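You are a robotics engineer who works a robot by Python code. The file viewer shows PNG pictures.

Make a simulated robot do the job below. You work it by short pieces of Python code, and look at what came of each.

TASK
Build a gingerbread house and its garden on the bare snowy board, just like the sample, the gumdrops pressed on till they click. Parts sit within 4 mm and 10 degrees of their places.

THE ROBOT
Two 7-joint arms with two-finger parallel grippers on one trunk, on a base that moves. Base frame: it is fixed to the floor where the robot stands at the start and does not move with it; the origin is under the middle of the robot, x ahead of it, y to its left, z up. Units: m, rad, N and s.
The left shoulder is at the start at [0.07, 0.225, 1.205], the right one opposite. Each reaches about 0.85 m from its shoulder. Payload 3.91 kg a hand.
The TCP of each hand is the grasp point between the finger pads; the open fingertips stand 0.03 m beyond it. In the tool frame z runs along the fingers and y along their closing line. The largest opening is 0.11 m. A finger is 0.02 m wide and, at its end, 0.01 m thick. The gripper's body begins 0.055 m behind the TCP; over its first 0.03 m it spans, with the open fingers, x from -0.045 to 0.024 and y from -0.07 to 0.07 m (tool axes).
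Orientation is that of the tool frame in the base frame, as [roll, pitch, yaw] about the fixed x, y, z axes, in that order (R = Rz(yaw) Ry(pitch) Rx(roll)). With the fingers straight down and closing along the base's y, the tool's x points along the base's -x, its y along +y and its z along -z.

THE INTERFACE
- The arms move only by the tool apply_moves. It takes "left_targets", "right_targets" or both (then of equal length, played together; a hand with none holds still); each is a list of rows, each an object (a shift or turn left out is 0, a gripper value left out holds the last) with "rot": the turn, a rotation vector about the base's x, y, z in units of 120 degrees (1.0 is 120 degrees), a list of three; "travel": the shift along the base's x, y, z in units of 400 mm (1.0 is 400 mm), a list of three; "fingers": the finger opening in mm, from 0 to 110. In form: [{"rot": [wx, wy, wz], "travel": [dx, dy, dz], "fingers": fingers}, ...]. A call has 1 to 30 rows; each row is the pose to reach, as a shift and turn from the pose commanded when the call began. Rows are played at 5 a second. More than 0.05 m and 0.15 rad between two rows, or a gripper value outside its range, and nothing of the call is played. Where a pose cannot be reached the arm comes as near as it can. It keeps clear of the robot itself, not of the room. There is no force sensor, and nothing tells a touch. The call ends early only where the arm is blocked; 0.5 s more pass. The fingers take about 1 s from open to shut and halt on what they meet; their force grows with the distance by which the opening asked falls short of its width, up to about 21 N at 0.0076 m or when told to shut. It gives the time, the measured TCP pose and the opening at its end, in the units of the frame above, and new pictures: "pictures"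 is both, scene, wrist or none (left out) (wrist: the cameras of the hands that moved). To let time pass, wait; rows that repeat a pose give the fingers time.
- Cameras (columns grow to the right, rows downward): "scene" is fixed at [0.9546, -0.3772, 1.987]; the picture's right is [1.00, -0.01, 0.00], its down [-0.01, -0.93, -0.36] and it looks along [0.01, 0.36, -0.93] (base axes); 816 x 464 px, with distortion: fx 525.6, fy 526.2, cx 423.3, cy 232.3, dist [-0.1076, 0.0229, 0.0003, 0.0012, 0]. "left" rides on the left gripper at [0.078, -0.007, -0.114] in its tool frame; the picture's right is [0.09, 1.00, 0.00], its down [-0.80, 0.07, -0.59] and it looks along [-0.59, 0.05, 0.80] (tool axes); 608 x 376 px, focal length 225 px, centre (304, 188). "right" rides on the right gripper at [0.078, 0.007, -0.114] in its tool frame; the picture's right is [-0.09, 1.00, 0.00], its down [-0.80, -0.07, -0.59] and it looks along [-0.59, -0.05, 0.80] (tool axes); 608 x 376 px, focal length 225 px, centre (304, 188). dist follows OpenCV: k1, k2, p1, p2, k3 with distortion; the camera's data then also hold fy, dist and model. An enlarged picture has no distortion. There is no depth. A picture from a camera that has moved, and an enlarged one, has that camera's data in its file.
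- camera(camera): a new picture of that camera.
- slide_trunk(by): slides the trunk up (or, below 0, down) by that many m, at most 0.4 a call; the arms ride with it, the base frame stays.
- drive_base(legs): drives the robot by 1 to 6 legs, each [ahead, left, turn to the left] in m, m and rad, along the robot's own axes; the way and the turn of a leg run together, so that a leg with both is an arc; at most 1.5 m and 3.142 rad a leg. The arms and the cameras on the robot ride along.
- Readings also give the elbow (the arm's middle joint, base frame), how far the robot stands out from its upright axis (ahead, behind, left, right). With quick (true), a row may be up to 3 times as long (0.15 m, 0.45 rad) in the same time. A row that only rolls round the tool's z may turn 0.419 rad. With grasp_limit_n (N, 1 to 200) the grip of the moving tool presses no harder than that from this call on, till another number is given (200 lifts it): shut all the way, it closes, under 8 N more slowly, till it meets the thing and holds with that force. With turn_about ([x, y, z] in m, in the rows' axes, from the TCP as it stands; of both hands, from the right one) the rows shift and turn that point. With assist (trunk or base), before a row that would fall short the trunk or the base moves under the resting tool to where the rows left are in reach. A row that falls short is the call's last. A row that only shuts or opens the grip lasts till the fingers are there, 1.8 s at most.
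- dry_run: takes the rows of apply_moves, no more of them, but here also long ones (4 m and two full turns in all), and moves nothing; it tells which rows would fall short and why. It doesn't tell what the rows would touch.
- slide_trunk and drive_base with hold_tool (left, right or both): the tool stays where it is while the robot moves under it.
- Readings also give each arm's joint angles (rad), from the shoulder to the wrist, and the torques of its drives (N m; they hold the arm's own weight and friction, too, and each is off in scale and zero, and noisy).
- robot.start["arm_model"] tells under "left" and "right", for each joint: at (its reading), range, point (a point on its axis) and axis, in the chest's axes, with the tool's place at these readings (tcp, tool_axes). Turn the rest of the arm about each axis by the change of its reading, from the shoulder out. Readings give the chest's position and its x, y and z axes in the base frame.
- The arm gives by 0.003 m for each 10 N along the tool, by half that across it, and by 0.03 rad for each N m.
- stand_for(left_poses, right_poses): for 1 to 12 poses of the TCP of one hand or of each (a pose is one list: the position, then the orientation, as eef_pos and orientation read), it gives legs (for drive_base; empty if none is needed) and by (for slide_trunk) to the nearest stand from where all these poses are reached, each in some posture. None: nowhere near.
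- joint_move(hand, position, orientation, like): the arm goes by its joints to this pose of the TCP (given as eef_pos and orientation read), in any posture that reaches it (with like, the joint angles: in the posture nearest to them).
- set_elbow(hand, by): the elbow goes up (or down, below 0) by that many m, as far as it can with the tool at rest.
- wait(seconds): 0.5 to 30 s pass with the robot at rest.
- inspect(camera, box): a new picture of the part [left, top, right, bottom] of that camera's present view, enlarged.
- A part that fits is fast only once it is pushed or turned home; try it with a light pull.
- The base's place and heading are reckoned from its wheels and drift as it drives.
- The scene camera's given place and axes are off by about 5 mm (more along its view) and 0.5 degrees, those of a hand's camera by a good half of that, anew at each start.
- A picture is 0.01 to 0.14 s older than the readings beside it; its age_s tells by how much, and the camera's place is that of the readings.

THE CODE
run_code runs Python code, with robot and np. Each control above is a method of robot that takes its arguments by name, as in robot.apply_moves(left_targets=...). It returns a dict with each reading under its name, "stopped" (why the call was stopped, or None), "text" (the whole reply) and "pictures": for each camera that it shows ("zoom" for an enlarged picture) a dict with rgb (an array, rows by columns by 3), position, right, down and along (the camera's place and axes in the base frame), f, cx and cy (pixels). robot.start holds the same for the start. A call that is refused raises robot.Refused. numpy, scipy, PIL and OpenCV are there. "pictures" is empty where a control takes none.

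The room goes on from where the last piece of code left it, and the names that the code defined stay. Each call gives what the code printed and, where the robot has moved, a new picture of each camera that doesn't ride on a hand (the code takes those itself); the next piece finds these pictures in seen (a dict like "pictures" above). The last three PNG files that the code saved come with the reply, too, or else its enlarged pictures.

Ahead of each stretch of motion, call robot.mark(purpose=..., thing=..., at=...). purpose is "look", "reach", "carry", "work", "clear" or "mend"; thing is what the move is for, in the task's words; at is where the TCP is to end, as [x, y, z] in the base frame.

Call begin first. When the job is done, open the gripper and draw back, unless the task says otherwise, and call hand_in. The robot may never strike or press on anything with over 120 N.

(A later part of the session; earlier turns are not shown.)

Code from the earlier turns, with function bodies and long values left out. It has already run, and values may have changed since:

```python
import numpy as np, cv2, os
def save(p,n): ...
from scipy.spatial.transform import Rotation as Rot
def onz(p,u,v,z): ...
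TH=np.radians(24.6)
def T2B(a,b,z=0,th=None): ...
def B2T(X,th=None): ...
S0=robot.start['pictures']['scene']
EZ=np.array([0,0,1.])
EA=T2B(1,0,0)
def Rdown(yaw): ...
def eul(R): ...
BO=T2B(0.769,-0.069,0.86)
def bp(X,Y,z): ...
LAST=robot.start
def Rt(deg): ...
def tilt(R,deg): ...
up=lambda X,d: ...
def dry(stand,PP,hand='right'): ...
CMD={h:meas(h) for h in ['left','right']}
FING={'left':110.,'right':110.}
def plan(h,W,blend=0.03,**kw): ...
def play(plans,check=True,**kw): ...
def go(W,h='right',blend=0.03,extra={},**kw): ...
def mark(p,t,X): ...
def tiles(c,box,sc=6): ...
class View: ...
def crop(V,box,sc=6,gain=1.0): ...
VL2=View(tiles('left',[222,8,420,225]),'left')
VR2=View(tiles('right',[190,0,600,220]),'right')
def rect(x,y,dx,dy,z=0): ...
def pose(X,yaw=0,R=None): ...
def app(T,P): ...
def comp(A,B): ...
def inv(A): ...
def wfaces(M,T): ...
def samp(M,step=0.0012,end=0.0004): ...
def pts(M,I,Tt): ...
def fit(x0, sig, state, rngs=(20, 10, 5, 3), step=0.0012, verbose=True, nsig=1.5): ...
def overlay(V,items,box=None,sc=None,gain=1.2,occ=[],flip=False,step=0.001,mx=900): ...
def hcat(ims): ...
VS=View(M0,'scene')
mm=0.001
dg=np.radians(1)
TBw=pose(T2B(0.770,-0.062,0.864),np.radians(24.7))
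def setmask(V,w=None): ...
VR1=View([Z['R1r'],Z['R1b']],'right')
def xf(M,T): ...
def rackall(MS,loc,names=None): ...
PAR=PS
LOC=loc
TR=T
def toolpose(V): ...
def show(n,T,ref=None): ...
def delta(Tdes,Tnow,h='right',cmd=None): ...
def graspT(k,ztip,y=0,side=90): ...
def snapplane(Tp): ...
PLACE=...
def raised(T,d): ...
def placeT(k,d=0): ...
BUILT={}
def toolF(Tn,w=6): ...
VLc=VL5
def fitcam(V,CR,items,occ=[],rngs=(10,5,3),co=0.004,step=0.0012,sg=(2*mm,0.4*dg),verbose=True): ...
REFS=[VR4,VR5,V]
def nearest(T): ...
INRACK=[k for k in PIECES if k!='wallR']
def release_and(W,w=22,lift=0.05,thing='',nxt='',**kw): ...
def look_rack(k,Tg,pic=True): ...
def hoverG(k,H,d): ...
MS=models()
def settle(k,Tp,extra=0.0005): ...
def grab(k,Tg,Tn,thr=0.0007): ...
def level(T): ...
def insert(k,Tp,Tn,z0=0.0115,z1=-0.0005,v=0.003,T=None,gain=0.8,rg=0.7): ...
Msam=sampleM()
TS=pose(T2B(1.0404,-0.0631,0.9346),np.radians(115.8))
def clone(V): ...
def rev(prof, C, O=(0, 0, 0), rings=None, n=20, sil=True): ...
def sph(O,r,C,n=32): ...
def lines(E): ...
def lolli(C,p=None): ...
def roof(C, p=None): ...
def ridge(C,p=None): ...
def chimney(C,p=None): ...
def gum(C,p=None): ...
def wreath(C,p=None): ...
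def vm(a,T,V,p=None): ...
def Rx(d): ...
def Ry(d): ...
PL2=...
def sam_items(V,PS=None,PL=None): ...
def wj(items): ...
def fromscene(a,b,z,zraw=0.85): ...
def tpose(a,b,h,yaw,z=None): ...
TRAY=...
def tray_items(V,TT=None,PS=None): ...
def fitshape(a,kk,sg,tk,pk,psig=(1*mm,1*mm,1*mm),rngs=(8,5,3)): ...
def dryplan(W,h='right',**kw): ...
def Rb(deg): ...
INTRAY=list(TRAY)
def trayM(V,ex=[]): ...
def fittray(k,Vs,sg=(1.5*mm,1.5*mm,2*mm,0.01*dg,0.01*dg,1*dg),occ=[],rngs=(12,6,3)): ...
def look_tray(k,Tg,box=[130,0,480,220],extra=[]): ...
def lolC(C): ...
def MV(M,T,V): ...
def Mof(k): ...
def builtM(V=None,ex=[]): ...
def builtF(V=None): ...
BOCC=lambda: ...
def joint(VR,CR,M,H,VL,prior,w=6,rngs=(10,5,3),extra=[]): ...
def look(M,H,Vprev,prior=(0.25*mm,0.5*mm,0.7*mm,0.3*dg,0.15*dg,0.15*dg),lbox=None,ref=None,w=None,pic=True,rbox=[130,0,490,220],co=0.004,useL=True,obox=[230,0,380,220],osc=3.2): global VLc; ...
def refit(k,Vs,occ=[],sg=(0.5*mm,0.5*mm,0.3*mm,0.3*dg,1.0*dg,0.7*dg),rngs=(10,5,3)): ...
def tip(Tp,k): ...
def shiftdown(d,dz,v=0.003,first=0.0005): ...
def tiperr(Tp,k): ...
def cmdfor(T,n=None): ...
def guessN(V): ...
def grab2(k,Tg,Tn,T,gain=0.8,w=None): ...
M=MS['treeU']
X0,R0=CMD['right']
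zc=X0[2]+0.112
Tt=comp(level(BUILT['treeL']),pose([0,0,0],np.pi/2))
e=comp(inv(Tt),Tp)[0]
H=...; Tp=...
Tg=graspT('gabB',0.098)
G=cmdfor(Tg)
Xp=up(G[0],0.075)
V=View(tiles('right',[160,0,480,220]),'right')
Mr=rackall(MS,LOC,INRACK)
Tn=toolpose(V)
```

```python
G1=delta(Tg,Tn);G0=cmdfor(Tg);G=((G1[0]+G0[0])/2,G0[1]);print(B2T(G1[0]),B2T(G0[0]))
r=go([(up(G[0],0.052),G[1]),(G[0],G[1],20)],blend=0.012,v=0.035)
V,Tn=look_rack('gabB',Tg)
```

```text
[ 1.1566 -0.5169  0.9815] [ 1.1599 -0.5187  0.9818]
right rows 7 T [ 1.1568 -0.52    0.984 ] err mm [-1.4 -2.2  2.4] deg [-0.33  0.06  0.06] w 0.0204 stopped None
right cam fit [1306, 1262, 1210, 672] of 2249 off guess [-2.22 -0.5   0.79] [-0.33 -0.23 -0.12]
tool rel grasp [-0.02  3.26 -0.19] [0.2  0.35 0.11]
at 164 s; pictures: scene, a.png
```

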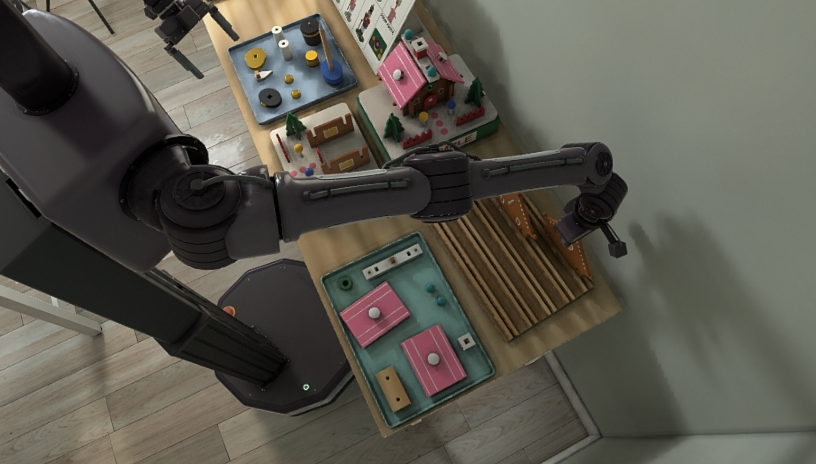

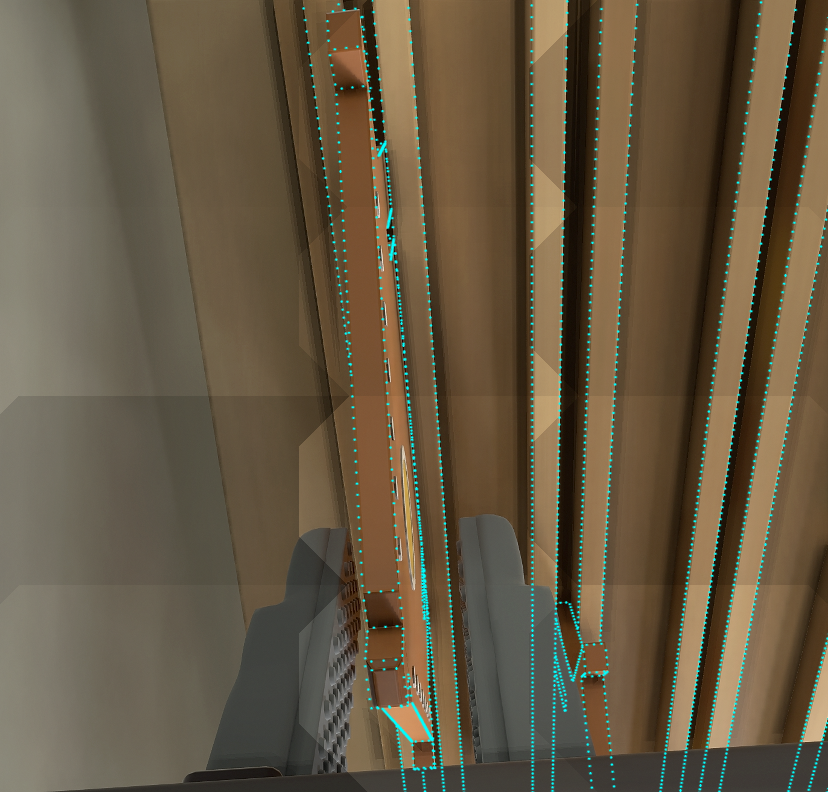

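```python
REFS.pop(-2)
H=snapplane(grab2('gabB',Tg,Tn,comp(TR,LOC['gabB']),gain=0.9));INRACK.remove('gabB');H=(H[0]+[0,0.0003,0],H[1]);M=MS['gable']
G=hoverG('gabB',H,0.076);X0,R0=CMD['right'];zc=X0[2]+0.103
mark('carry','back gable',G[0])
r=go([(up(X0,0.09),R0),(T2B(1.04,-0.52,zc),R0),(T2B(0.845,-0.36,zc),G[1]),(np.r_[G[0][:2],zc],G[1]),G],blend=0.015)
GPR=(0.4*mm,1.0*mm,1*mm,0.5*dg,0.2*dg,0.15*dg)
LBOX2=[225,10,395,215]
V,Tn,Tp,H=look(M,H,nearest(CMD['right']),prior=GPR,ref=placeT('gabB'),lbox=LBOX2);REFS.append(V)
for k in ['wallL','wallR']: refit(k,[V,VLc],wfaces(M,Tp)+toolF(Tn))
```

```text
right rows 2 T [ 1.1596 -0.521   0.984 ] err mm [-1.6 -3.5  2.6] deg [ 0.12  0.16 -0.11] w 0.0053 stopped None
right rows 20 T [ 0.8444 -0.0641  1.0708] err mm [-1.4 -1.7  3.3] deg [-0.    0.14  0.12] w 0.0058 stopped None
left cam fit [1602, 1601, 1601, 1601] of 2351 off guess [-0.46 -0.18  0.01] [-0.02  0.05  0.05]
right cam fit [1366, 1366, 1366, 1366] of 2231 off guess [ 0.81 -0.29  0.48] [-0.08  0.21  0.09]
joint [4186, 4182, 4182, 4152, 4143] [(2907, 4806), (523, 716), (754, 1146)]
slip in hand [-0.  -0.9 -0.7] [-0.3   0.18  0.19] sd [0.02 0.04 0.05] [0.03 0.01 0.02]
part rel place [ 0.31 -0.94 76.14] [-0.32  0.31  0.35]
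in tool [  0.12   0.3  128.72] [-179.95   -0.18  -90.19]
right 405/504 med 0.67 | left 787/819 med 0.31
wallL rel place [-0.04  0.37  0.17] [ 0.09 -0.09  0.04]
right 651/677 med 0.14 | left 797/818 med 0.36
wallR rel place [ 0.51 -0.48 -0.02] [-0.04  0.04  0.05]
at 171 s; pictures: scene, a.png
```

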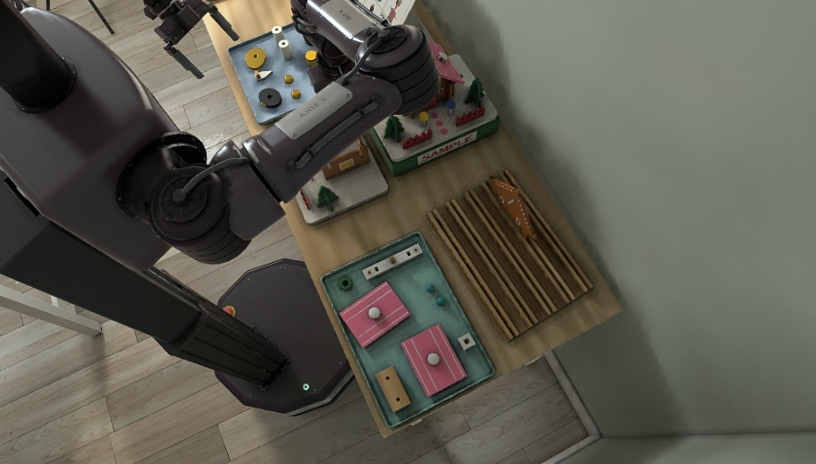

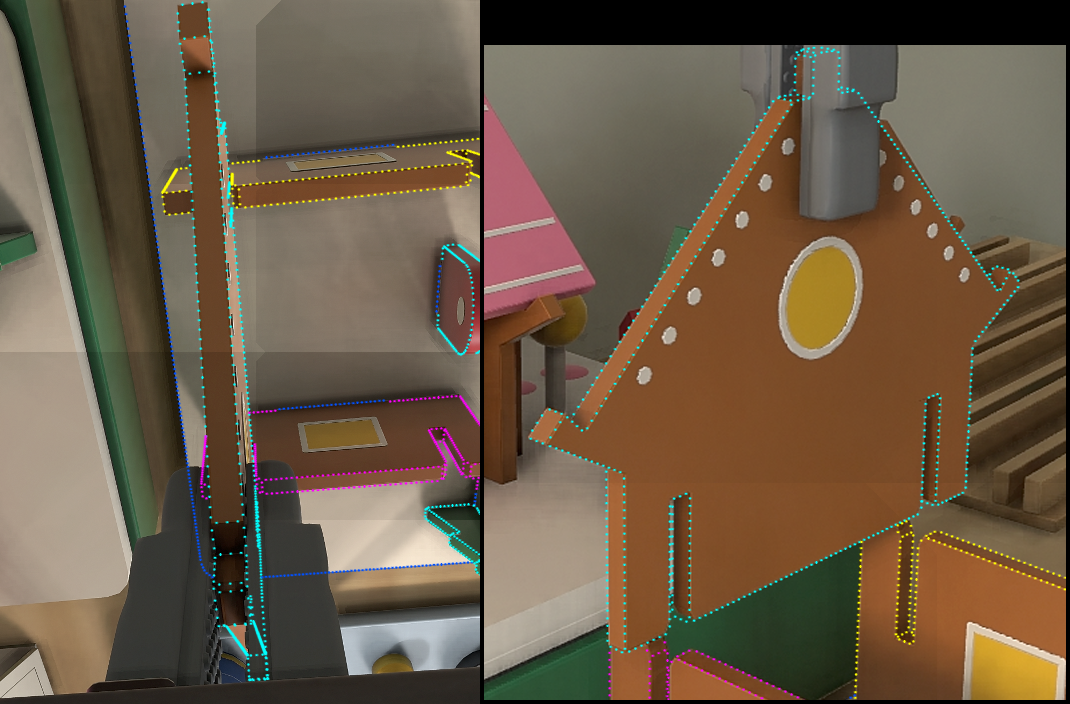

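```python
def gabT(k,s):
    a=app(BUILT['wallL'],np.array([0,s*0.04,0.05]));b=app(BUILT['wallR'],np.array([0,s*0.04,0.05]))
    yaw=np.arctan2((a-b)[1],(a-b)[0])-np.pi/2;y0=eul(TBw[1])[2]
    return pose(np.r_[((a+b)/2)[:2],TBw[0][2]],y0+0.7*(yaw-y0))
Tt=gabT('gabB',-1);show('target',Tt,placeT('gabB'))
r=insert('gabB',Tp,Tn,z0=0.073,z1=0.038,v=0.008,T=Tt,gain=0.75)
V,Tn,Tp,H=look(M,H,V,ref=Tt,lbox=LBOX2);REFS.append(V)
```

```text
target [0.08 0.25 0.  ] [0.  0.  0.3]
right rows 6 T [ 0.8448 -0.0646  1.0318] err mm [-0.3 -2.6  2.4] deg [0.12 0.13 0.16] w 0.0058 stopped None
left cam fit [1537, 1536, 1535, 1535] of 2249 off guess [-0.23 -0.05 -0.3 ] [-0.01 -0.06 -0.02]
right cam fit [1196, 1195, 1194, 1193] of 2025 off guess [ 0.51 -1.99 -1.24] [ 0.29  0.02 -0.  ]
joint [3712, 3710, 3709, 3708, 3706] [(2577, 4376), (510, 717), (624, 870)]
slip in hand [ 0.02  0.07 -0.23] [-0.07  0.01 -0.01] sd [0.02 0.05 0.05] [0.03 0.01 0.02]
part rel place [ 0.5  -0.99 36.99] [ 0.12  0.09 -0.  ]
in tool [  0.06   0.29 128.94] [179.98  -0.19 -90.18]
at 172 s; pictures: scene, a.png
```

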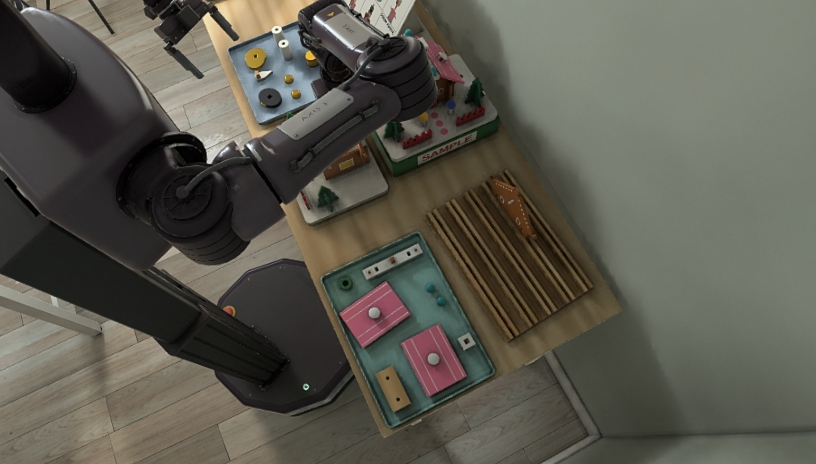

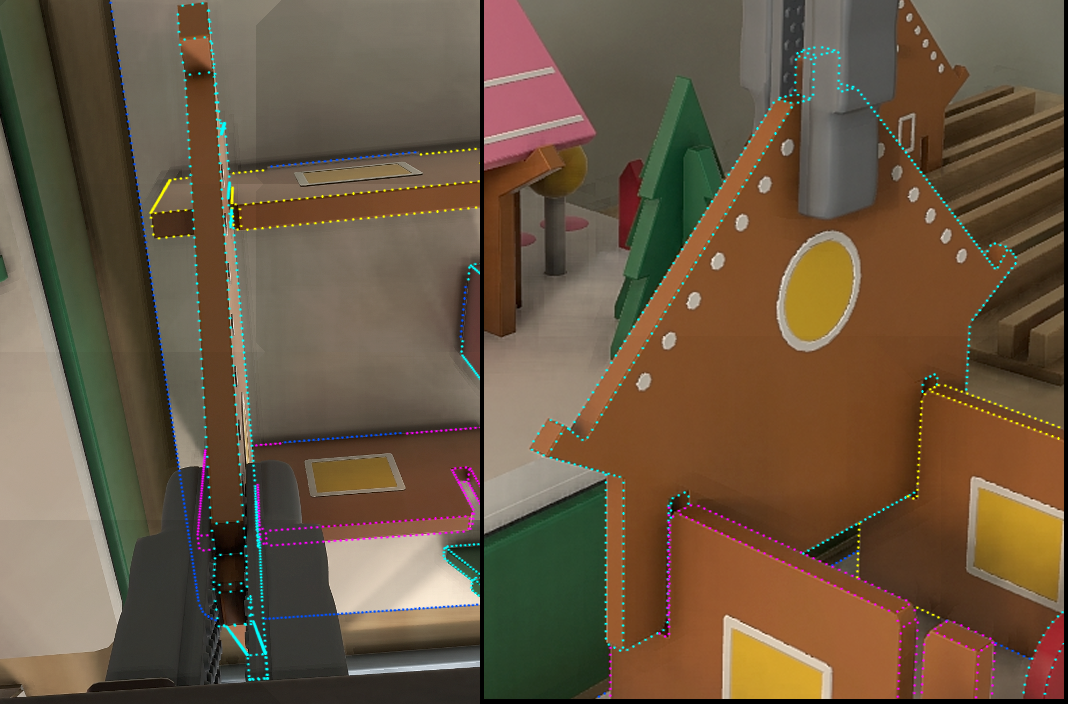

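```python
r=insert('gabB',Tp,Tn,z0=0.036,z1=-0.0006,v=0.0045,T=Tt,gain=0.8)
V,Tn,Tp,H=look(M,H,V,ref=placeT('gabB'),lbox=LBOX2,prior=(0.25*mm,0.5*mm,1.5*mm,0.5*dg,0.15*dg,0.15*dg))
```

```text
right rows 10 T [ 0.8437 -0.0631  0.9939] err mm [-0.8 -2.   2.1] deg [0.09 0.31 0.1 ] w 0.0058 stopped None
left cam fit [1413, 1412, 1412, 1412] of 2199 off guess [-0.18 -0.16  0.32] [ 0.03 -0.02  0.02]
right cam fit [763, 761, 755, 748] of 1589 off guess [0.12 1.08 0.16] [-0.04  0.11 -0.  ]
joint [2598, 2596, 2594, 2528, 2516] [(1637, 3417), (453, 642), (507, 750)]
slip in hand [ 0.09 -0.03  0.39] [ 0.11 -0.09  0.02] sd [0.02 0.05 0.05] [0.03 0.01 0.02]
part rel place [-0.12  0.93 -0.04] [0.06 0.01 0.32]
in tool [  0.09   0.2  128.56] [-179.92   -0.1   -90.2 ]
at 175 s; pictures: scene, a.png
```

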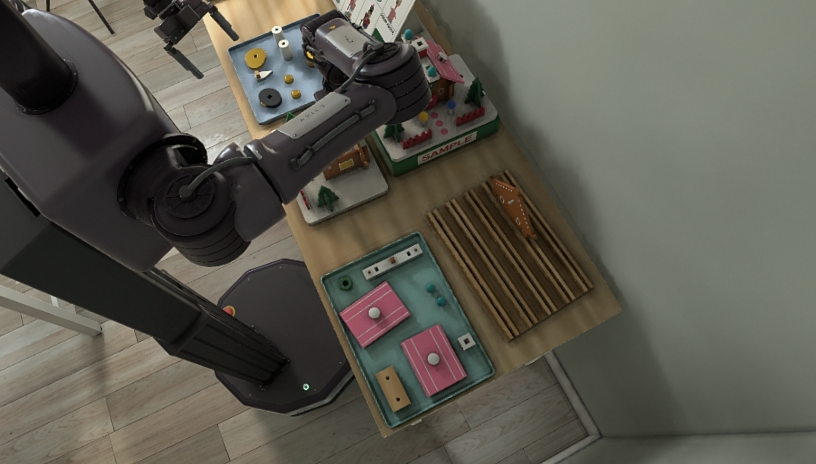

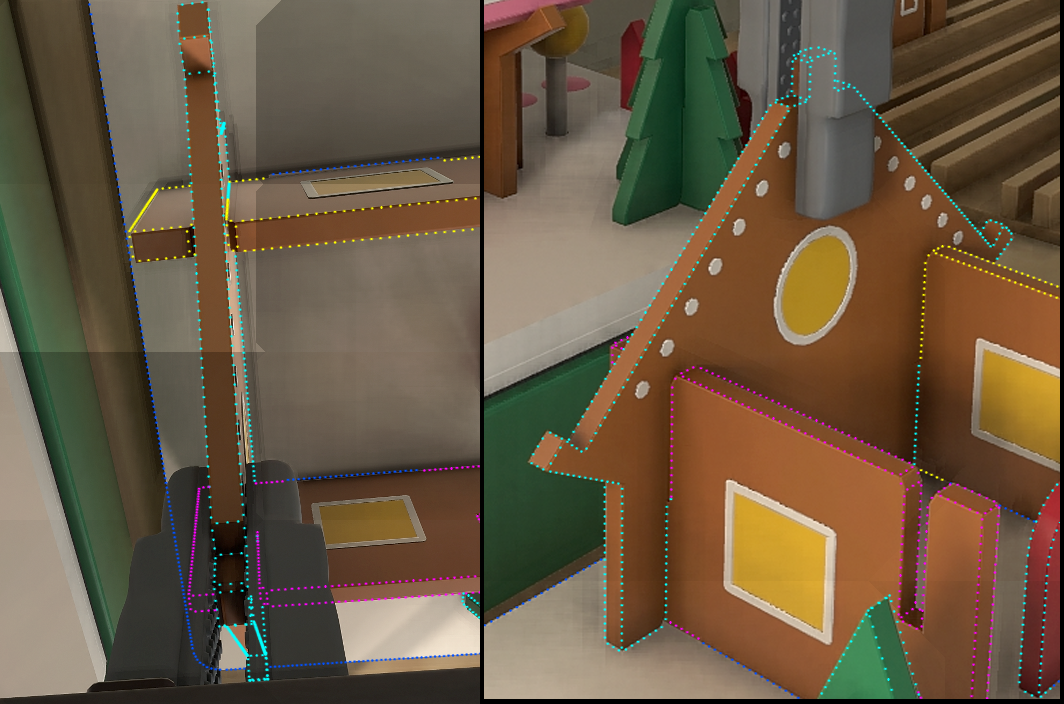

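```python
PAR['P']=dict(z=92.,r=3.2,L=17.,up=0.,c=1.5,re=2.)
def peg(C,p=None):
    p=p or PAR['P'];T=pose([-0.003,0,p['z']/1000],R=Ry(-90+p['up']))
    return xf(rev([(p['r'],0),(p['r'],p['L']-p['c']),(p['re'],p['L']),(0,p['L'])],app(inv(T),C),rings=[0,2],n=12),T)
Tf=comp(TR,LOC['gabF']);Vp=REFS[3];kk=list(PAR['P'])
def st(x):
    p={k:PAR['P'][k]+v for k,v in zip(kk,x)}
    return [(v,v.CR,peg(app(inv(Tf),v.CR[0]),p),Tf,wfaces(MS['gable'],Tf)) for v in (Vp,VS,VL2,VR1)]
x=fit(np.zeros(6),[2,0.5,2,5,1,1],st,rngs=(16,8,4,3),step=0.0004);PAR['P']={k:PAR['P'][k]+v for k,v in zip(kk,x)};print(PAR['P'],fit.sd)
save(hcat([overlay(v,[(peg(app(inv(Tf),v.C)),Tf)],step=0.0008,mx=350) for v in (Vp,VS,VL2)]),'b.png')
settle('gabB',Tp)
Tg=graspT('gabF',0.105);G=cmdfor(Tg)
r=release_and([(T2B(0.87,-0.27,1.065),Rt(92)),(up(G[0],0.07),G[1]),(G[0],G[1],20)],w=19,lift=0.065,thing='back gable',nxt='front gable',blend=0.02)
V,Tn=look_rack('gabF',Tg)
```

```text
right 82/117 med 0.10 | scene 74/118 med 0.22 | left 91/118 med 0.35 | right 82/118 med 0.20
{'z': np.float64(92.07795532609731), 'r': np.float64(2.995116808288056), 'L': np.float64(17.56706653401703), 'up': np.float64(0.05793601717064106), 'c': np.float64(2.0491476019505486), 're': np.float64(1.7800001830720475)} [0.0773 0.017  0.0827 0.6599 0.3549 0.1375]
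right rows 1 T [ 0.8422 -0.0632  0.9929] err mm [-2.3 -2.2  1.1] deg [ 0.03  0.31 -0.07] w 0.0197 stopped None
right rows 16 T [ 1.0967 -0.3859  0.9883] err mm [-1.  -2.  -0.4] deg [ 0.03  0.09 -0.12] w 0.0197 stopped None
right cam fit [1615, 1615, 1561, 1554] of 2692 off guess [ 0.12 -0.62 -1.56] [-0.04  0.01 -0.2 ]
tool rel grasp [ 0.73 -0.32  1.62] [-0.01  0.04  0.2 ]
at 180 s; pictures: scene, b.png, a.png
```

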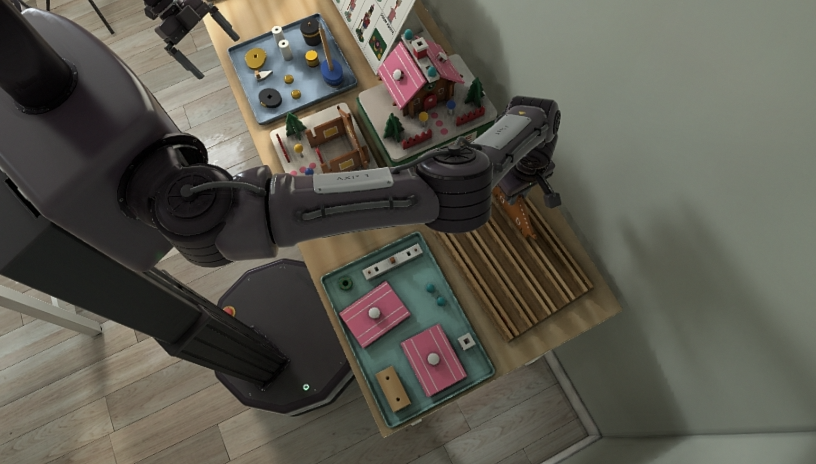

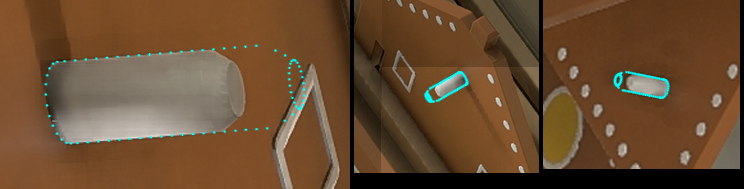

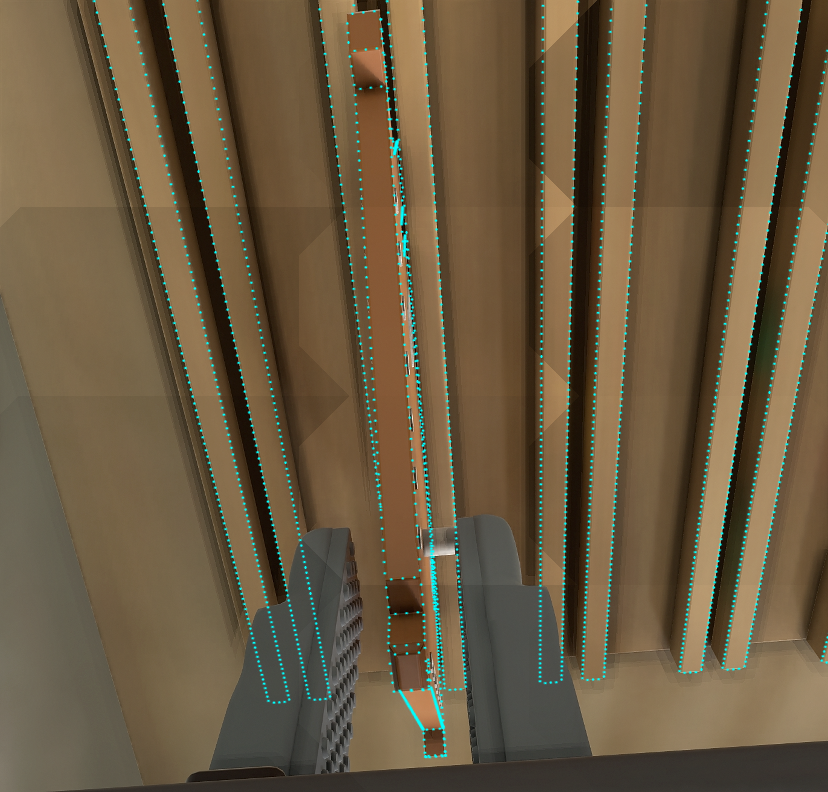

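```python
PAR['P'].update(L=13.8,c=1.0,re=2.0,up=0)
H=grab('gabF',Tg,Tn,thr=0.001);H=(H[0]+[0,0.00025,0],H[1]);M=MS['gable']
G=hoverG('gabF',H,0.076);X0,R0=CMD['right'];zc=X0[2]+0.103
mark('carry','front gable',G[0])
r=go([(up(X0,0.05),R0),(T2B(0.98,-0.385,zc-0.02),R0),(T2B(0.79,-0.29,zc),G[1]),(np.r_[G[0][:2],zc],G[1]),G],blend=0.015)
V,Tn,Tp,H=look(M,H,nearest(CMD['right']),prior=GPR,ref=placeT('gabF'),lbox=LBOX2);REFS.append(V)
for k in ['wallL','wallR','gabB']: refit(k,[V,VLc],wfaces(M,Tp)+toolF(Tn))
```

```text
right rows 1 T [ 1.0965 -0.387   0.9887] err mm [-1.2 -3.1 -0. ] deg [-0.09  0.08 -0.12] w 0.0055 stopped None
right rows 17 T [ 0.7636 -0.0645  1.0739] err mm [-1.7 -1.6  1.3] deg [0.15 0.1  0.1 ] w 0.0056 stopped None
left cam fit [1469, 1469, 1468, 1468] of 2337 off guess [ 0.46 -0.16 -0.13] [-0.11  0.08 -0.04]
right cam fit [1240, 1239, 1236, 1233] of 2230 off guess [-0.11 -0.37 -1.88] [0.19 0.02 0.11]
joint [3911, 3901, 3900, 3898, 3868] [(2669, 4826), (518, 711), (723, 1123)]
slip in hand [-0.03 -0.83 -0.34] [-0.07  0.17  0.19] sd [0.02 0.04 0.04] [0.03 0.01 0.02]
part rel place [-0.41 -0.25 74.66] [0.11 0.18 0.36]
in tool [  0.01   0.28 133.72] [179.96  -0.17 -90.19]
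right 207/250 med 0.34 | left 578/591 med 0.40
wallL rel place [0.32 0.2  0.34] [-0.01 -0.06  0.51]
right 466/483 med 0.11 | left 395/397 med 0.42
wallR rel place [ 0.22 -0.49  0.07] [-0.05 -0.01  0.63]
right 950/1070 med 0.24 | left 610/629 med 0.49
gabB rel place [-0.26  0.65  0.16] [-0.1  -0.    0.32]
at 184 s; pictures: scene, a.png
```

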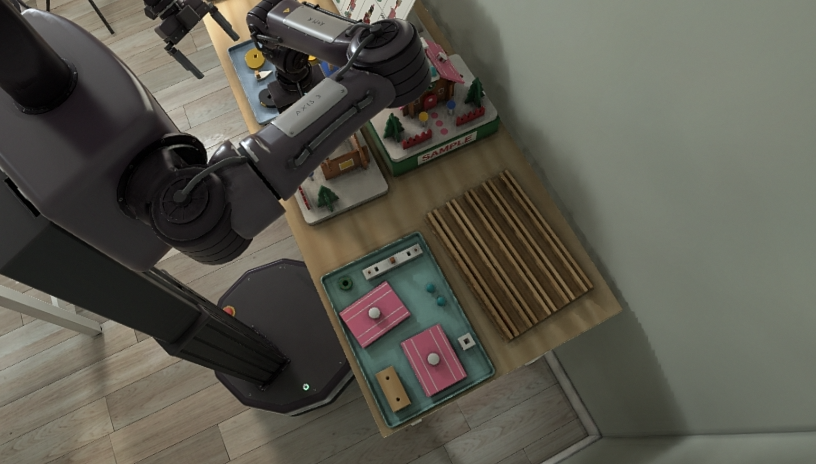

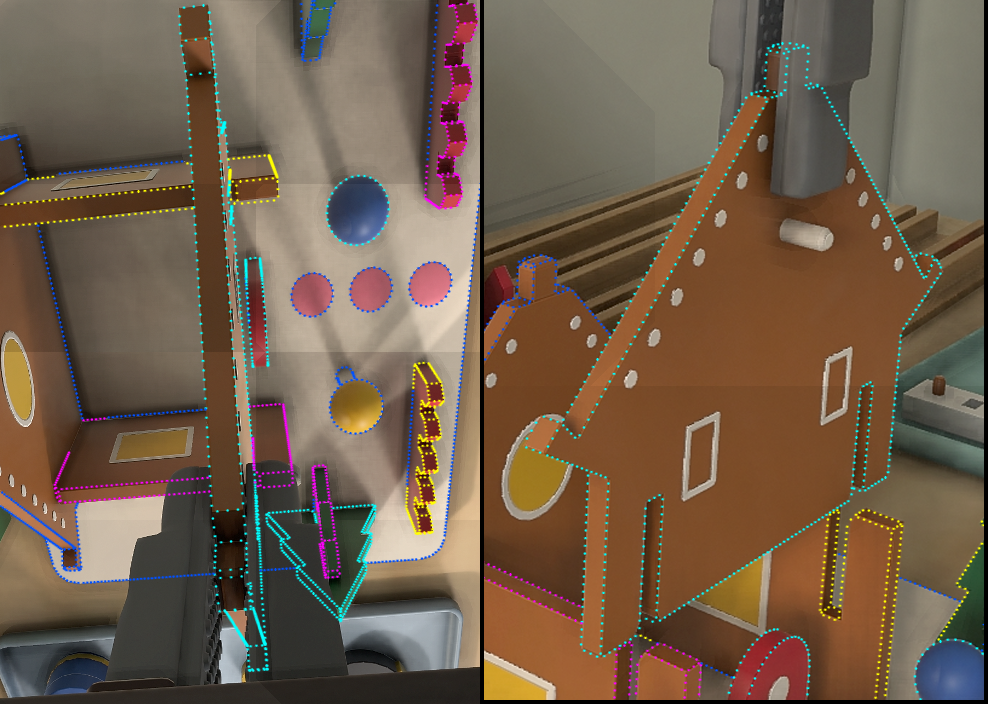

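```python
Tt=gabT('gabF',1);show('target',Tt,placeT('gabF'))
r=insert('gabF',Tp,Tn,z0=0.072,z1=0.038,v=0.008,T=Tt,gain=0.75)
V,Tn,Tp,H=look(M,H,V,ref=Tt,lbox=LBOX2);REFS.append(V)
e=comp(inv(Tt),Tp)[0]
if np.abs(e[:2]).max()<0.0016:
    r=insert('gabF',Tp,Tn,z0=0.036,z1=-0.0006,v=0.0045,T=Tt,gain=0.65)
    V,Tn,Tp,H=look(M,H,V,ref=placeT('gabF'),lbox=LBOX2,prior=(0.25*mm,0.5*mm,1.5*mm,0.5*dg,0.15*dg,0.15*dg))
```

```text
target [ 0.12 -0.16  0.  ] [0.   0.   0.27]
right rows 6 T [ 0.7643 -0.0654  1.0378] err mm [-1.1 -2.7  1.8] deg [-0.07  0.06 -0.06] w 0.0056 stopped None
left cam fit [1573, 1573, 1572, 1571] of 2255 off guess [-0.02  0.45 -0.49] [-0.05 -0.02 -0.01]
right cam fit [1315, 1314, 1301, 1297] of 2075 off guess [-0.13  0.89  1.1 ] [-0.36 -0.03 -0.24]
joint [3854, 3848, 3821, 3803, 3800] [(2818, 4477), (474, 678), (561, 857)]
slip in hand [ 0.01  0.17 -0.02] [ 0.15 -0.02  0.03] sd [0.02 0.05 0.05] [0.04 0.01 0.02]
part rel place [ 0.17 -0.6  38.61] [-0.15 -0.03 -0.18]
in tool [ -0.16   0.27 133.74] [-179.88   -0.14  -90.22]
right rows 10 T [ 0.7641 -0.0652  0.9982] err mm [-1.2 -2.7  1.4] deg [-0.06  0.03 -0.19] w 0.0056 stopped None
left cam fit [1571, 1571, 1570, 1570] of 2323 off guess [ 0.29 -0.06 -0.5 ] [-0.03  0.   -0.02]
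right cam fit [1090, 1090, 1087, 1087] of 1918 off guess [0.1  0.15 0.3 ] [-0.04 -0.03 -0.14]
joint [3253, 3253, 3251, 3250, 3242] [(2359, 4140), (453, 637), (440, 606)]
slip in hand [-0.03  0.01  0.31] [-0.01 -0.02  0.02] sd [0.02 0.05 0.05] [0.03 0.01 0.02]
part rel place [ 0.57 -0.43 -0.05] [-0.1  -0.08  0.09]
in tool [ -0.17   0.3  133.43] [-179.89   -0.13  -90.24]
at 189 s; pictures: scene, a.png
```

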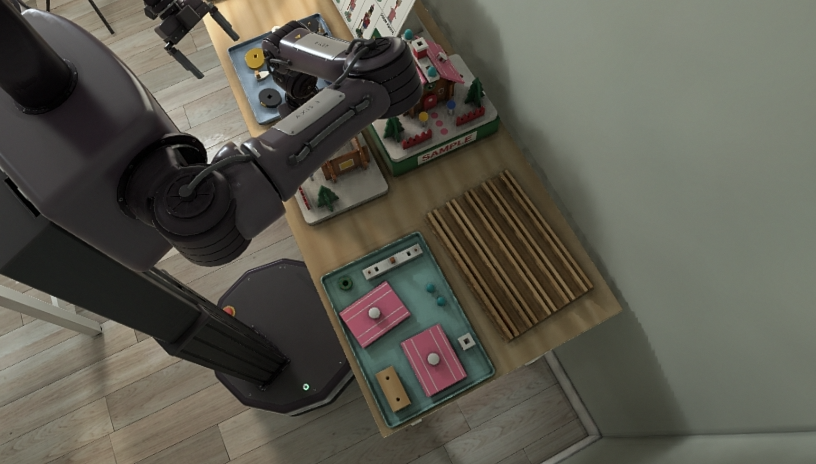

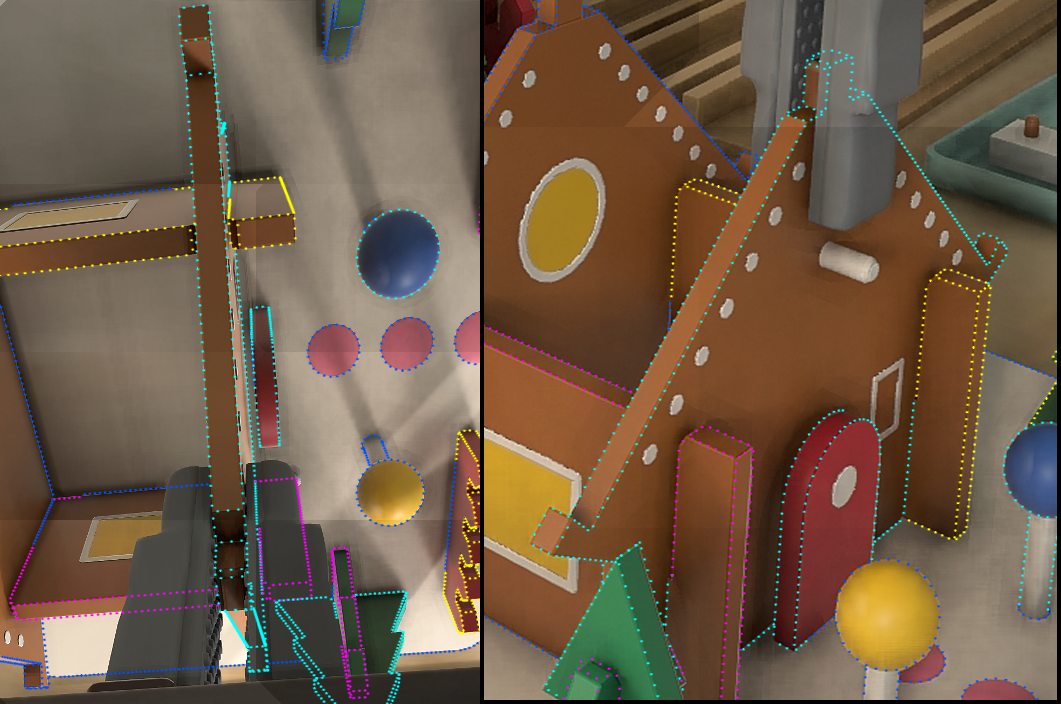

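```python
settle('gabF',Tp)
for k in ['roofL','roofR','ridge','chimney','gumF','gumB','wreath']: PLACE[k]=PL2[k][1]
PLACE['wreath']=pose([-0.008,0,0.092],R=Ry(-90))
def cur_stand():
    x,y,h=LAST['robot x, y, heading'];t=B2T(np.array([x,y,0]));return (t[0],t[1],np.degrees(h-TH),0)
print(cur_stand())
def hyp(stand,X,R):
    a,b,h,dz=stand;c=cur_stand()
    A=pose(T2B(a,b,dz),TH+np.radians(h));B=pose(T2B(c[0],c[1],0),TH+np.radians(c[2]))
    return comp(B,comp(inv(A),(X,R)))
def ok(stand,W):
    t=dry(stand,W);return 'ok' if 'every row' in t else t[29:95]
def toolrel(gam,phi,zc,clear=0.0015,s=0.003):
    # tool pose in a round part's frame: lowest pad corner 'clear' above height zc, s beside the axis
    R=tilt(Rdown(np.radians(gam)),phi);sg=-np.sign(phi) if phi else 0
    corner=R@np.array([0.01*sg,0,0.03]);u=Rdown(np.radians(gam))[:,0]*sg
    return (np.array([0,0,zc+clear])+u*s-corner,R)
def wreath_seq(pickyaw,phi,psi):
    Tw=pose(TRAY['wreath'][1][0],TH);Tr=toolrel(pickyaw,phi,0);A=comp(Tw,Tr)
    B=comp(comp(placeT('wreath'),pose([0,0,0],np.radians(psi))),toolrel(0 if phi>0 else 180,phi,0))
    return [(up(A[0],0.1),A[1]),A,(up(A[0],0.13),A[1]),(B[0]-EA*0.035+EZ*0.02,B[1]),B]
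W=wreath_seq(90,40,0);print(B2T(W[-1][0]),B2T(W[-1][1].T))
start=[(bp(-0.005,-0.05,0.21),Rt(90))]
c=cur_stand()
for phi in (45,30,-45,-30):
    for psi in (-60,-30,0,30,60):
        W=wreath_seq(90,phi,psi);print(phi,psi,np.round(B2T(W[-1][1][:,2]),2),ok(c,start+W[-2:]))
for phi in (45,30,-45,-30):
    print(phi,[(py,ok(c,start+wreath_seq(py,phi,0)[:3])[:12]) for py in (7,67,127,187,247)])
```

```text
(np.float64(0.4263308056357518), np.float64(-0.23533307070186882), np.float64(24.044116806606887), 0)
[ 0.7311 -0.0621  0.9706] [[-0.6428 -0.0011 -0.766 ]
 [-0.0017  1.      0.    ]
 [ 0.766   0.0013 -0.6428]]
45 -60 [ 0.71  0.61 -0.35] ok
45 -30 [ 0.71  0.35 -0.61] ok
45 0 [ 0.71  0.   -0.71] row 2, 3 (row 2: joint 5, 7 at its end (1 is at the shoulder); sho
45 30 [ 0.71 -0.35 -0.61] row 2, 3 (row 2: joint 5, 7 at its end (1 is at the shoulder); sho
45 60 [ 0.71 -0.61 -0.35] row 2, 3 (row 2: joint 5 at its end (1 is at the shoulder); short 
30 -60 [ 0.87  0.43 -0.25] ok
30 -30 [ 0.87  0.25 -0.43] ok
30 0 [ 0.87  0.   -0.5 ] row 2, 3 (row 2: joint 5, 7 at its end (1 is at the shoulder); sho
30 30 [ 0.87 -0.25 -0.43] row 2, 3 (row 2: joint 5, 7 at its end (1 is at the shoulder); sho
30 60 [ 0.87 -0.43 -0.25] row 2, 3 (row 2: joint 5 at its end (1 is at the shoulder); short 
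-45 -60 [ 0.71  0.61 -0.35] row 2, 3 (row 2: the arm would meet the robot's body; short by 0.0
-45 -30 [ 0.71  0.35 -0.61] row 2, 3 (row 2: the arm would meet the robot's body; short by 0.0
-45 0 [ 0.71  0.   -0.71] row 2, 3 (row 2: the arm would meet the robot's body; short by 0.0
-45 30 [ 0.71 -0.35 -0.61] row 2, 3 (row 2: the arm would meet the robot's body; short by 0.0
-45 60 [ 0.71 -0.61 -0.35] row 2, 3 (row 2: the arm would meet the robot's body; short by 0.0
-30 -60 [ 0.87  0.43 -0.25] row 2, 3 (row 2: the arm would meet the robot's body; short by 0.0
-30 -30 [ 0.87  0.25 -0.43] row 2, 3 (row 2: the arm would meet the robot's body; short by 0.0
-30 0 [ 0.87  0.   -0.5 ] row 2, 3 (row 2: the arm would meet the robot's body; short by 0.0
-30 30 [ 0.87 -0.25 -0.43] row 2, 3 (row 2: the arm would meet the robot's body; short by 0.0
-30 60 [ 0.87 -0.43 -0.25] row 2, 3 (row 2: the arm would meet the robot's body; short by 0.0
45 [(7, 'ok'), (67, 'ok'), (127, 'row 2, 3, 4 '), (187, 'row 2, 3, 4 '), (247, 'row 2, 3, 4 ')]
30 [(7, 'ok'), (67, 'ok'), (127, 'row 4 (row 4'), (187, 'row 2, 3, 4 '), (247, 'ok')]
-45 [(7, 'row 2, 3, 4 '), (67, 'ok'), (127, 'ok'), (187, 'ok'), (247, 'ok')]
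-30 [(7, 'row 2, 3, 4 '), (67, 'ok'), (127, 'ok'), (187, 'ok'), (247, 'ok')]
at 189 s; pictures: scene
```

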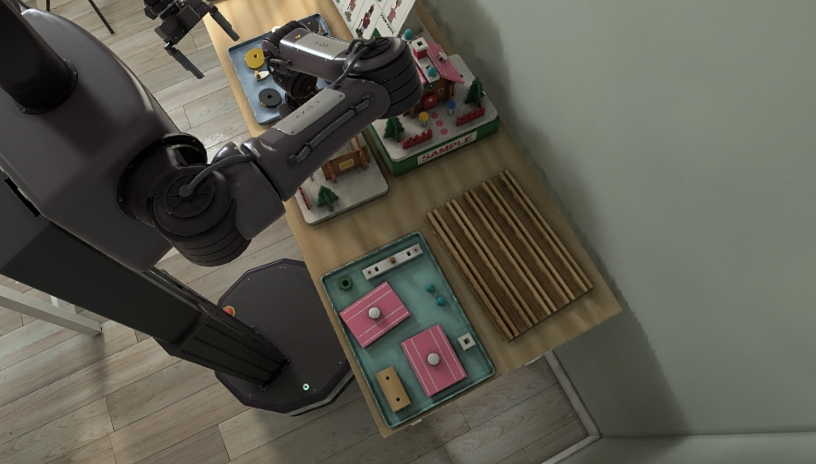

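```python
from scipy.spatial import cKDTree
def handboxes(w):
    B=[]
    for s in (-1,1):
        B+=[((0,s*(w/2+5),22),(10,5,8)),((0,s*(w/2+8.5),-3),(11,8.5,17)),((0,s*(w/2+11),-38),(12,11,18))]
    B+=[((-10.5,0,-90),(34.5,70,35)),((0,0,-195),(45,45,70)),((82,7.6,-125),(18,18,18)),((50,7,-130),(30,8,8))]
    return [(np.array(c)/1000,np.array(h)/1000) for c,h in B]
def cloud(M,T,step=0.002):
    P=[pts(M,*samp(M,step,0))]
    for f in M['F']:
        if len(f)==4 and np.linalg.norm(f[2]-f[0])>0.02:
            u=np.linspace(0,1,max(2,int(np.linalg.norm(f[1]-f[0])/0.004)))[:,None,None];v=np.linspace(0,1,max(2,int(np.linalg.norm(f[3]-f[0])/0.004)))[None,:,None]
            P.append((f[0]+u*(f[1]-f[0])+v*(f[3]-f[0])).reshape(-1,3))
    return app(T,np.concatenate(P))
def clouds(ex=[]):
    C={k:cloud(MV(Mof(k),T,BO+EZ),T) for k,T in BUILT.items() if k not in ex}
    C.update({k:cloud(vm(TRAY[k][0],TRAY[k][1],BO+EZ),TRAY[k][1]) for k in INTRAY if k not in ex})
    Tt=pose(T2B(0.772,-0.509,0.852),TH+1.7*dg);C['trayrim']=app(Tt,pts(lines(rect(0,0,243,352,12)),*samp(lines(rect(0,0,243,352,12)),0.003,0)))
    C['sample']=np.concatenate([cloud(Msam,TS,0.004)]+[cloud(m,t,0.004) for m,t in sam_items(BO+EZ)])
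    return C
def clearance(T,w,C,n=3):
    out=[]
    for k,P in C.items():
        Q=app(inv(T),P);d=min(np.linalg.norm(np.maximum(np.abs(Q-c)-h,0),axis=1).min() for c,h in handboxes(w));out.append((round(d*1000,1),k))
    return [(float(a),b) for a,b in sorted(out)[:n]]
C=clouds(['wreath'])
for phi,py,psi in [(35,67,-60),(35,37,-30),(35,97,-30),(35,7,-60),(35,52,-45)]:
    W=wreath_seq(py,phi,psi);print(phi,py,psi,ok(c,start+W),clearance(W[1],40,C),clearance(W[-1],38,C))
def roof_place(k,gam,phi,flip=0): return comp(comp(placeT(k),pose([0,0,0],np.radians(flip))),toolrel(gam,phi,0.006))
for phi in (0,20,30):
    for gam in range(0,360,30):
        for sg in ((1,-1) if phi else (1,)):
            B=roof_place('roofL',gam,sg*phi);zt=B2T(B[1][:,2])
            if zt[2]<-0.7: print('L',gam,sg*phi,np.round(zt,2),np.round(B2T(B[1][:,0]),2),ok(c,start+[(up(B[0],0.06),B[1]),B])[:70])
```

```text
35 67 -60 ok [(6.4, 'trayrim'), (6.7, 'ridge'), (22.1, 'roof1')] [(6.8, 'gabF'), (9.5, 'door'), (12.5, 'treeR2')]
35 37 -30 ok [(0.6, 'trayrim'), (13.3, 'ridge'), (17.0, 'roof1')] [(5.4, 'gabF'), (16.6, 'wallR'), (19.5, 'door')]
35 97 -30 ok [(8.0, 'trayrim'), (10.8, 'ridge'), (34.5, 'roof1')] [(5.4, 'gabF'), (16.6, 'wallR'), (19.5, 'door')]
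35 7 -60 ok [(0.7, 'trayrim'), (12.1, 'roof1'), (25.9, 'ridge')] [(6.8, 'gabF'), (9.5, 'door'), (12.5, 'treeR2')]
35 52 -45 row 5, 6 (row 5: joint 3, 7 at its end (1 is at the shoulder); sho [(1.0, 'trayrim'), (8.5, 'ridge'), (18.5, 'roof1')] [(5.2, 'gabF'), (13.0, 'door'), (13.6, 'wallR')]
L 0 0 [ 0.   -0.71 -0.71] [-1. -0.  0.] row 2, 3 (row 2: the arm would meet the robot's body; short by 0.0
L 30 0 [ 0.   -0.71 -0.71] [-0.87 -0.36  0.35] row 2, 3 (row 2: the arm would meet the robot's body; short by 0.0
L 60 0 [ 0.   -0.71 -0.71] [-0.5  -0.61  0.61] row 2, 3 (row 2: joint 2, 5 at its end (1 is at the shoulder); sho
L 90 0 [ 0.   -0.71 -0.71] [ 0.   -0.71  0.71] row 2, 3 (row 2: the arm would meet the robot's body; short by 0.0
L 120 0 [ 0.   -0.71 -0.71] [ 0.5  -0.61  0.61] row 2, 3 (row 2: joint 2 at its end (1 is at the shoulder); short 
L 150 0 [ 0.   -0.71 -0.71] [ 0.87 -0.35  0.35] row 2, 3 (row 2: the arm would meet the robot's body; short by 0.0
L 180 0 [ 0.   -0.71 -0.71] [1. 0. 0.] row 2, 3 (row 2: the arm would meet the robot's body; short by 0.0
L 210 0 [ 0.   -0.71 -0.71] [ 0.87  0.36 -0.35] row 2, 3 (row 2: the arm would meet the robot's body; short by 0.0
L 240 0 [ 0.   -0.71 -0.71] [ 0.5   0.61 -0.61] row 2, 3 (row 2: the arm would meet the robot's body; short by 0.0
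L 270 0 [ 0.   -0.71 -0.71] [-0.    0.71 -0.71] row 2, 3 (row 2: joint 5, 7 at its end (1 is at the shoulder); sho
L 300 0 [ 0.   -0.71 -0.71] [-0.5   0.61 -0.61] row 2, 3 (row 2: joint 5, 7 at its end (1 is at the shoulder); sho
L 330 0 [ 0.   -0.71 -0.71] [-0.87  0.35 -0.35] row 2, 3 (row 2: joint 5, 7 at its end (1 is at the shoulder); sho
L 30 -20 [ 0.3  -0.54 -0.79] [-0.81 -0.58  0.09] row 2, 3 (row 2: the arm would meet the robot's body; short by 0.0
L 60 -20 [ 0.17 -0.45 -0.87] [-0.47 -0.82  0.33] row 2, 3 (row 2: the arm would meet the robot's body; short by 0.0
L 90 -20 [ 0.   -0.42 -0.91] [ 0.   -0.91  0.42] row 2, 3 (row 2: the arm would meet the robot's body; short by 0.0
L 120 -20 [-0.17 -0.46 -0.87] [ 0.47 -0.82  0.33] row 2, 3 (row 2: the arm would meet the robot's body; short by 0.0
L 150 -20 [-0.3  -0.54 -0.79] [ 0.81 -0.57  0.09] row 2, 3 (row 2: the arm would meet the robot's body; short by 0.0
L 210 20 [ 0.3  -0.54 -0.79] [ 0.81  0.58 -0.09] row 2, 3 (row 2: the arm would meet the robot's body; short by 0.0
L 240 20 [ 0.17 -0.45 -0.87] [ 0.47  0.82 -0.33] row 2, 3 (row 2: the arm would meet the robot's body; short by 0.0
L 270 20 [ 0.   -0.42 -0.91] [-0.    0.91 -0.42] row 2, 3 (row 2: joint 5, 7 at its end (1 is at the shoulder); sho
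L 300 20 [-0.17 -0.46 -0.87] [-0.47  0.82 -0.33] row 2, 3 (row 2: joint 5, 7 at its end (1 is at the shoulder); sho
L 330 20 [-0.3  -0.54 -0.79] [-0.81  0.57 -0.09] row 2, 3 (row 2: joint 5, 7 at its end (1 is at the shoulder); sho
L 30 -30 [ 0.43 -0.43 -0.79] [-0.75 -0.66 -0.05] row 2, 3 (row 2: the arm would meet the robot's body; short by 0.0
L 60 -30 [ 0.25 -0.31 -0.92] [-0.43 -0.88  0.18] row 2, 3 (row 2: joint 2, 5 at its end (1 is at the shoulder); sho
L 90 -30 [ 0.   -0.26 -0.97] [ 0.   -0.97  0.26] row 3 (row 3: the arm would meet the robot's body; short by 0.02 m
L 120 -30 [-0.25 -0.31 -0.92] [ 0.43 -0.88  0.18] row 2, 3 (row 2: joint 2 at its end (1 is at the shoulder); short 
L 150 -30 [-0.43 -0.44 -0.79] [ 0.75 -0.66 -0.05] row 2, 3 (row 2: joint 2 at its end (1 is at the shoulder); short 
L 210 30 [ 0.43 -0.43 -0.79] [0.75 0.66 0.05] row 2, 3 (row 2: the arm would meet the robot's body; short by 0.0
L 240 30 [ 0.25 -0.31 -0.92] [ 0.43  0.88 -0.18] row 2, 3 (row 2: the arm would meet the robot's body; short by 0.0
L 270 30 [ 0.   -0.26 -0.97] [-0.    0.97 -0.26] row 2, 3 (row 2: joint 5, 7 at its end (1 is at the shoulder); sho
L 300 30 [-0.25 -0.31 -0.92] [-0.43  0.88 -0.18] row 2, 3 (row 2: joint 5, 7 at its end (1 is at the shoulder); sho
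L 330 30 [-0.43 -0.44 -0.79] [-0.75  0.66  0.05] row 2, 3 (row 2: the arm would meet the robot's body; short by 0.0
at 189 s; pictures: scene
```

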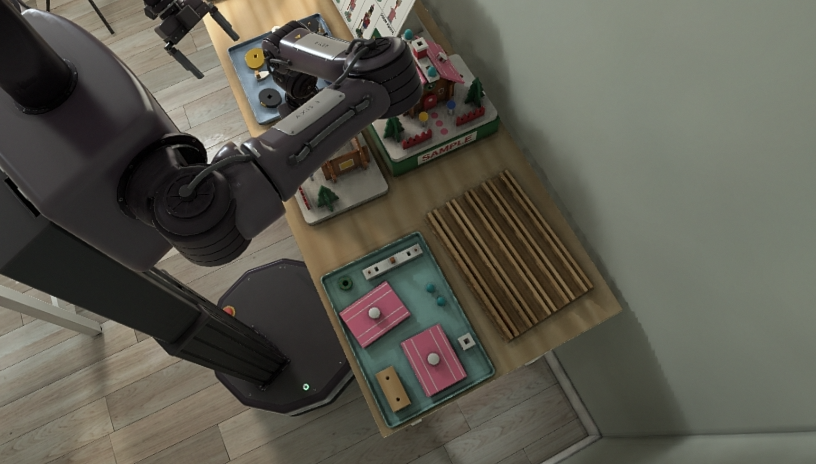

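```python
def wreathT(): return comp(pose(TRAY['wreath'][1][0]*[1,1,0]+[0,0,0.852],TH),toolrel(97,35,0))
Tg=wreathT();G=cmdfor(Tg)
Wp=[(T2B(0.74,-0.22,1.055),tilt(Rt(93),12),30),(up(G[0],0.075),G[1],42),(up(G[0],0.035),G[1],42)]
X0,R0=CMD['right'];S=plan('right',[(up(X0,0.06),R0)]+Wp,blend=0.02)
print(min((clearance((s[:3],Rot.from_rotvec(s[3:6]).as_matrix()@R0),max(s[6],19),{k:v for k,v in C.items() if k!='gabF' or i>3},1)[0] for i,s in enumerate(S))))
r=release_and(Wp,w=19,lift=0.06,thing='front gable',nxt='wreath',blend=0.02)
V,Tn=look_tray('wreath',raised(Tg,0.035),box=[130,0,480,220]);fittray('wreath',[V,VS,VR2])
save(overlay(V,[(vm('K',TRAY['wreath'][1],V),TRAY['wreath'][1])],mx=600),'b.png')
```

```text
(28.2, 'trayrim')
right rows 1 T [ 0.7639 -0.065   0.998 ] err mm [-1.5 -2.4  1.2] deg [-0.17  0.03 -0.19] w 0.0185 stopped None
right rows 13 T [ 0.6896 -0.3626  0.9209] err mm [-1.2 -4.6  2.6] deg [-0.23 -0.18 -0.04] w 0.0417 stopped None
right cam fit [1230, 1229, 428, 426] of 1872 off guess [-0.58 -1.25  0.99] [-0.22 -0.29  0.13]
tool rel grasp [2.05 0.07 0.17] [0.29 0.25 0.04]
right 194/226 med 0.78 | scene 197/249 med 0.51 | right 65/84 med 0.62
wreath [ 692.22 -369.69  850.72] [-0.    0.   62.42]
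  sd [0.03 0.03 0.1 ]
at 193 s; pictures: scene, a.png, b.png
```

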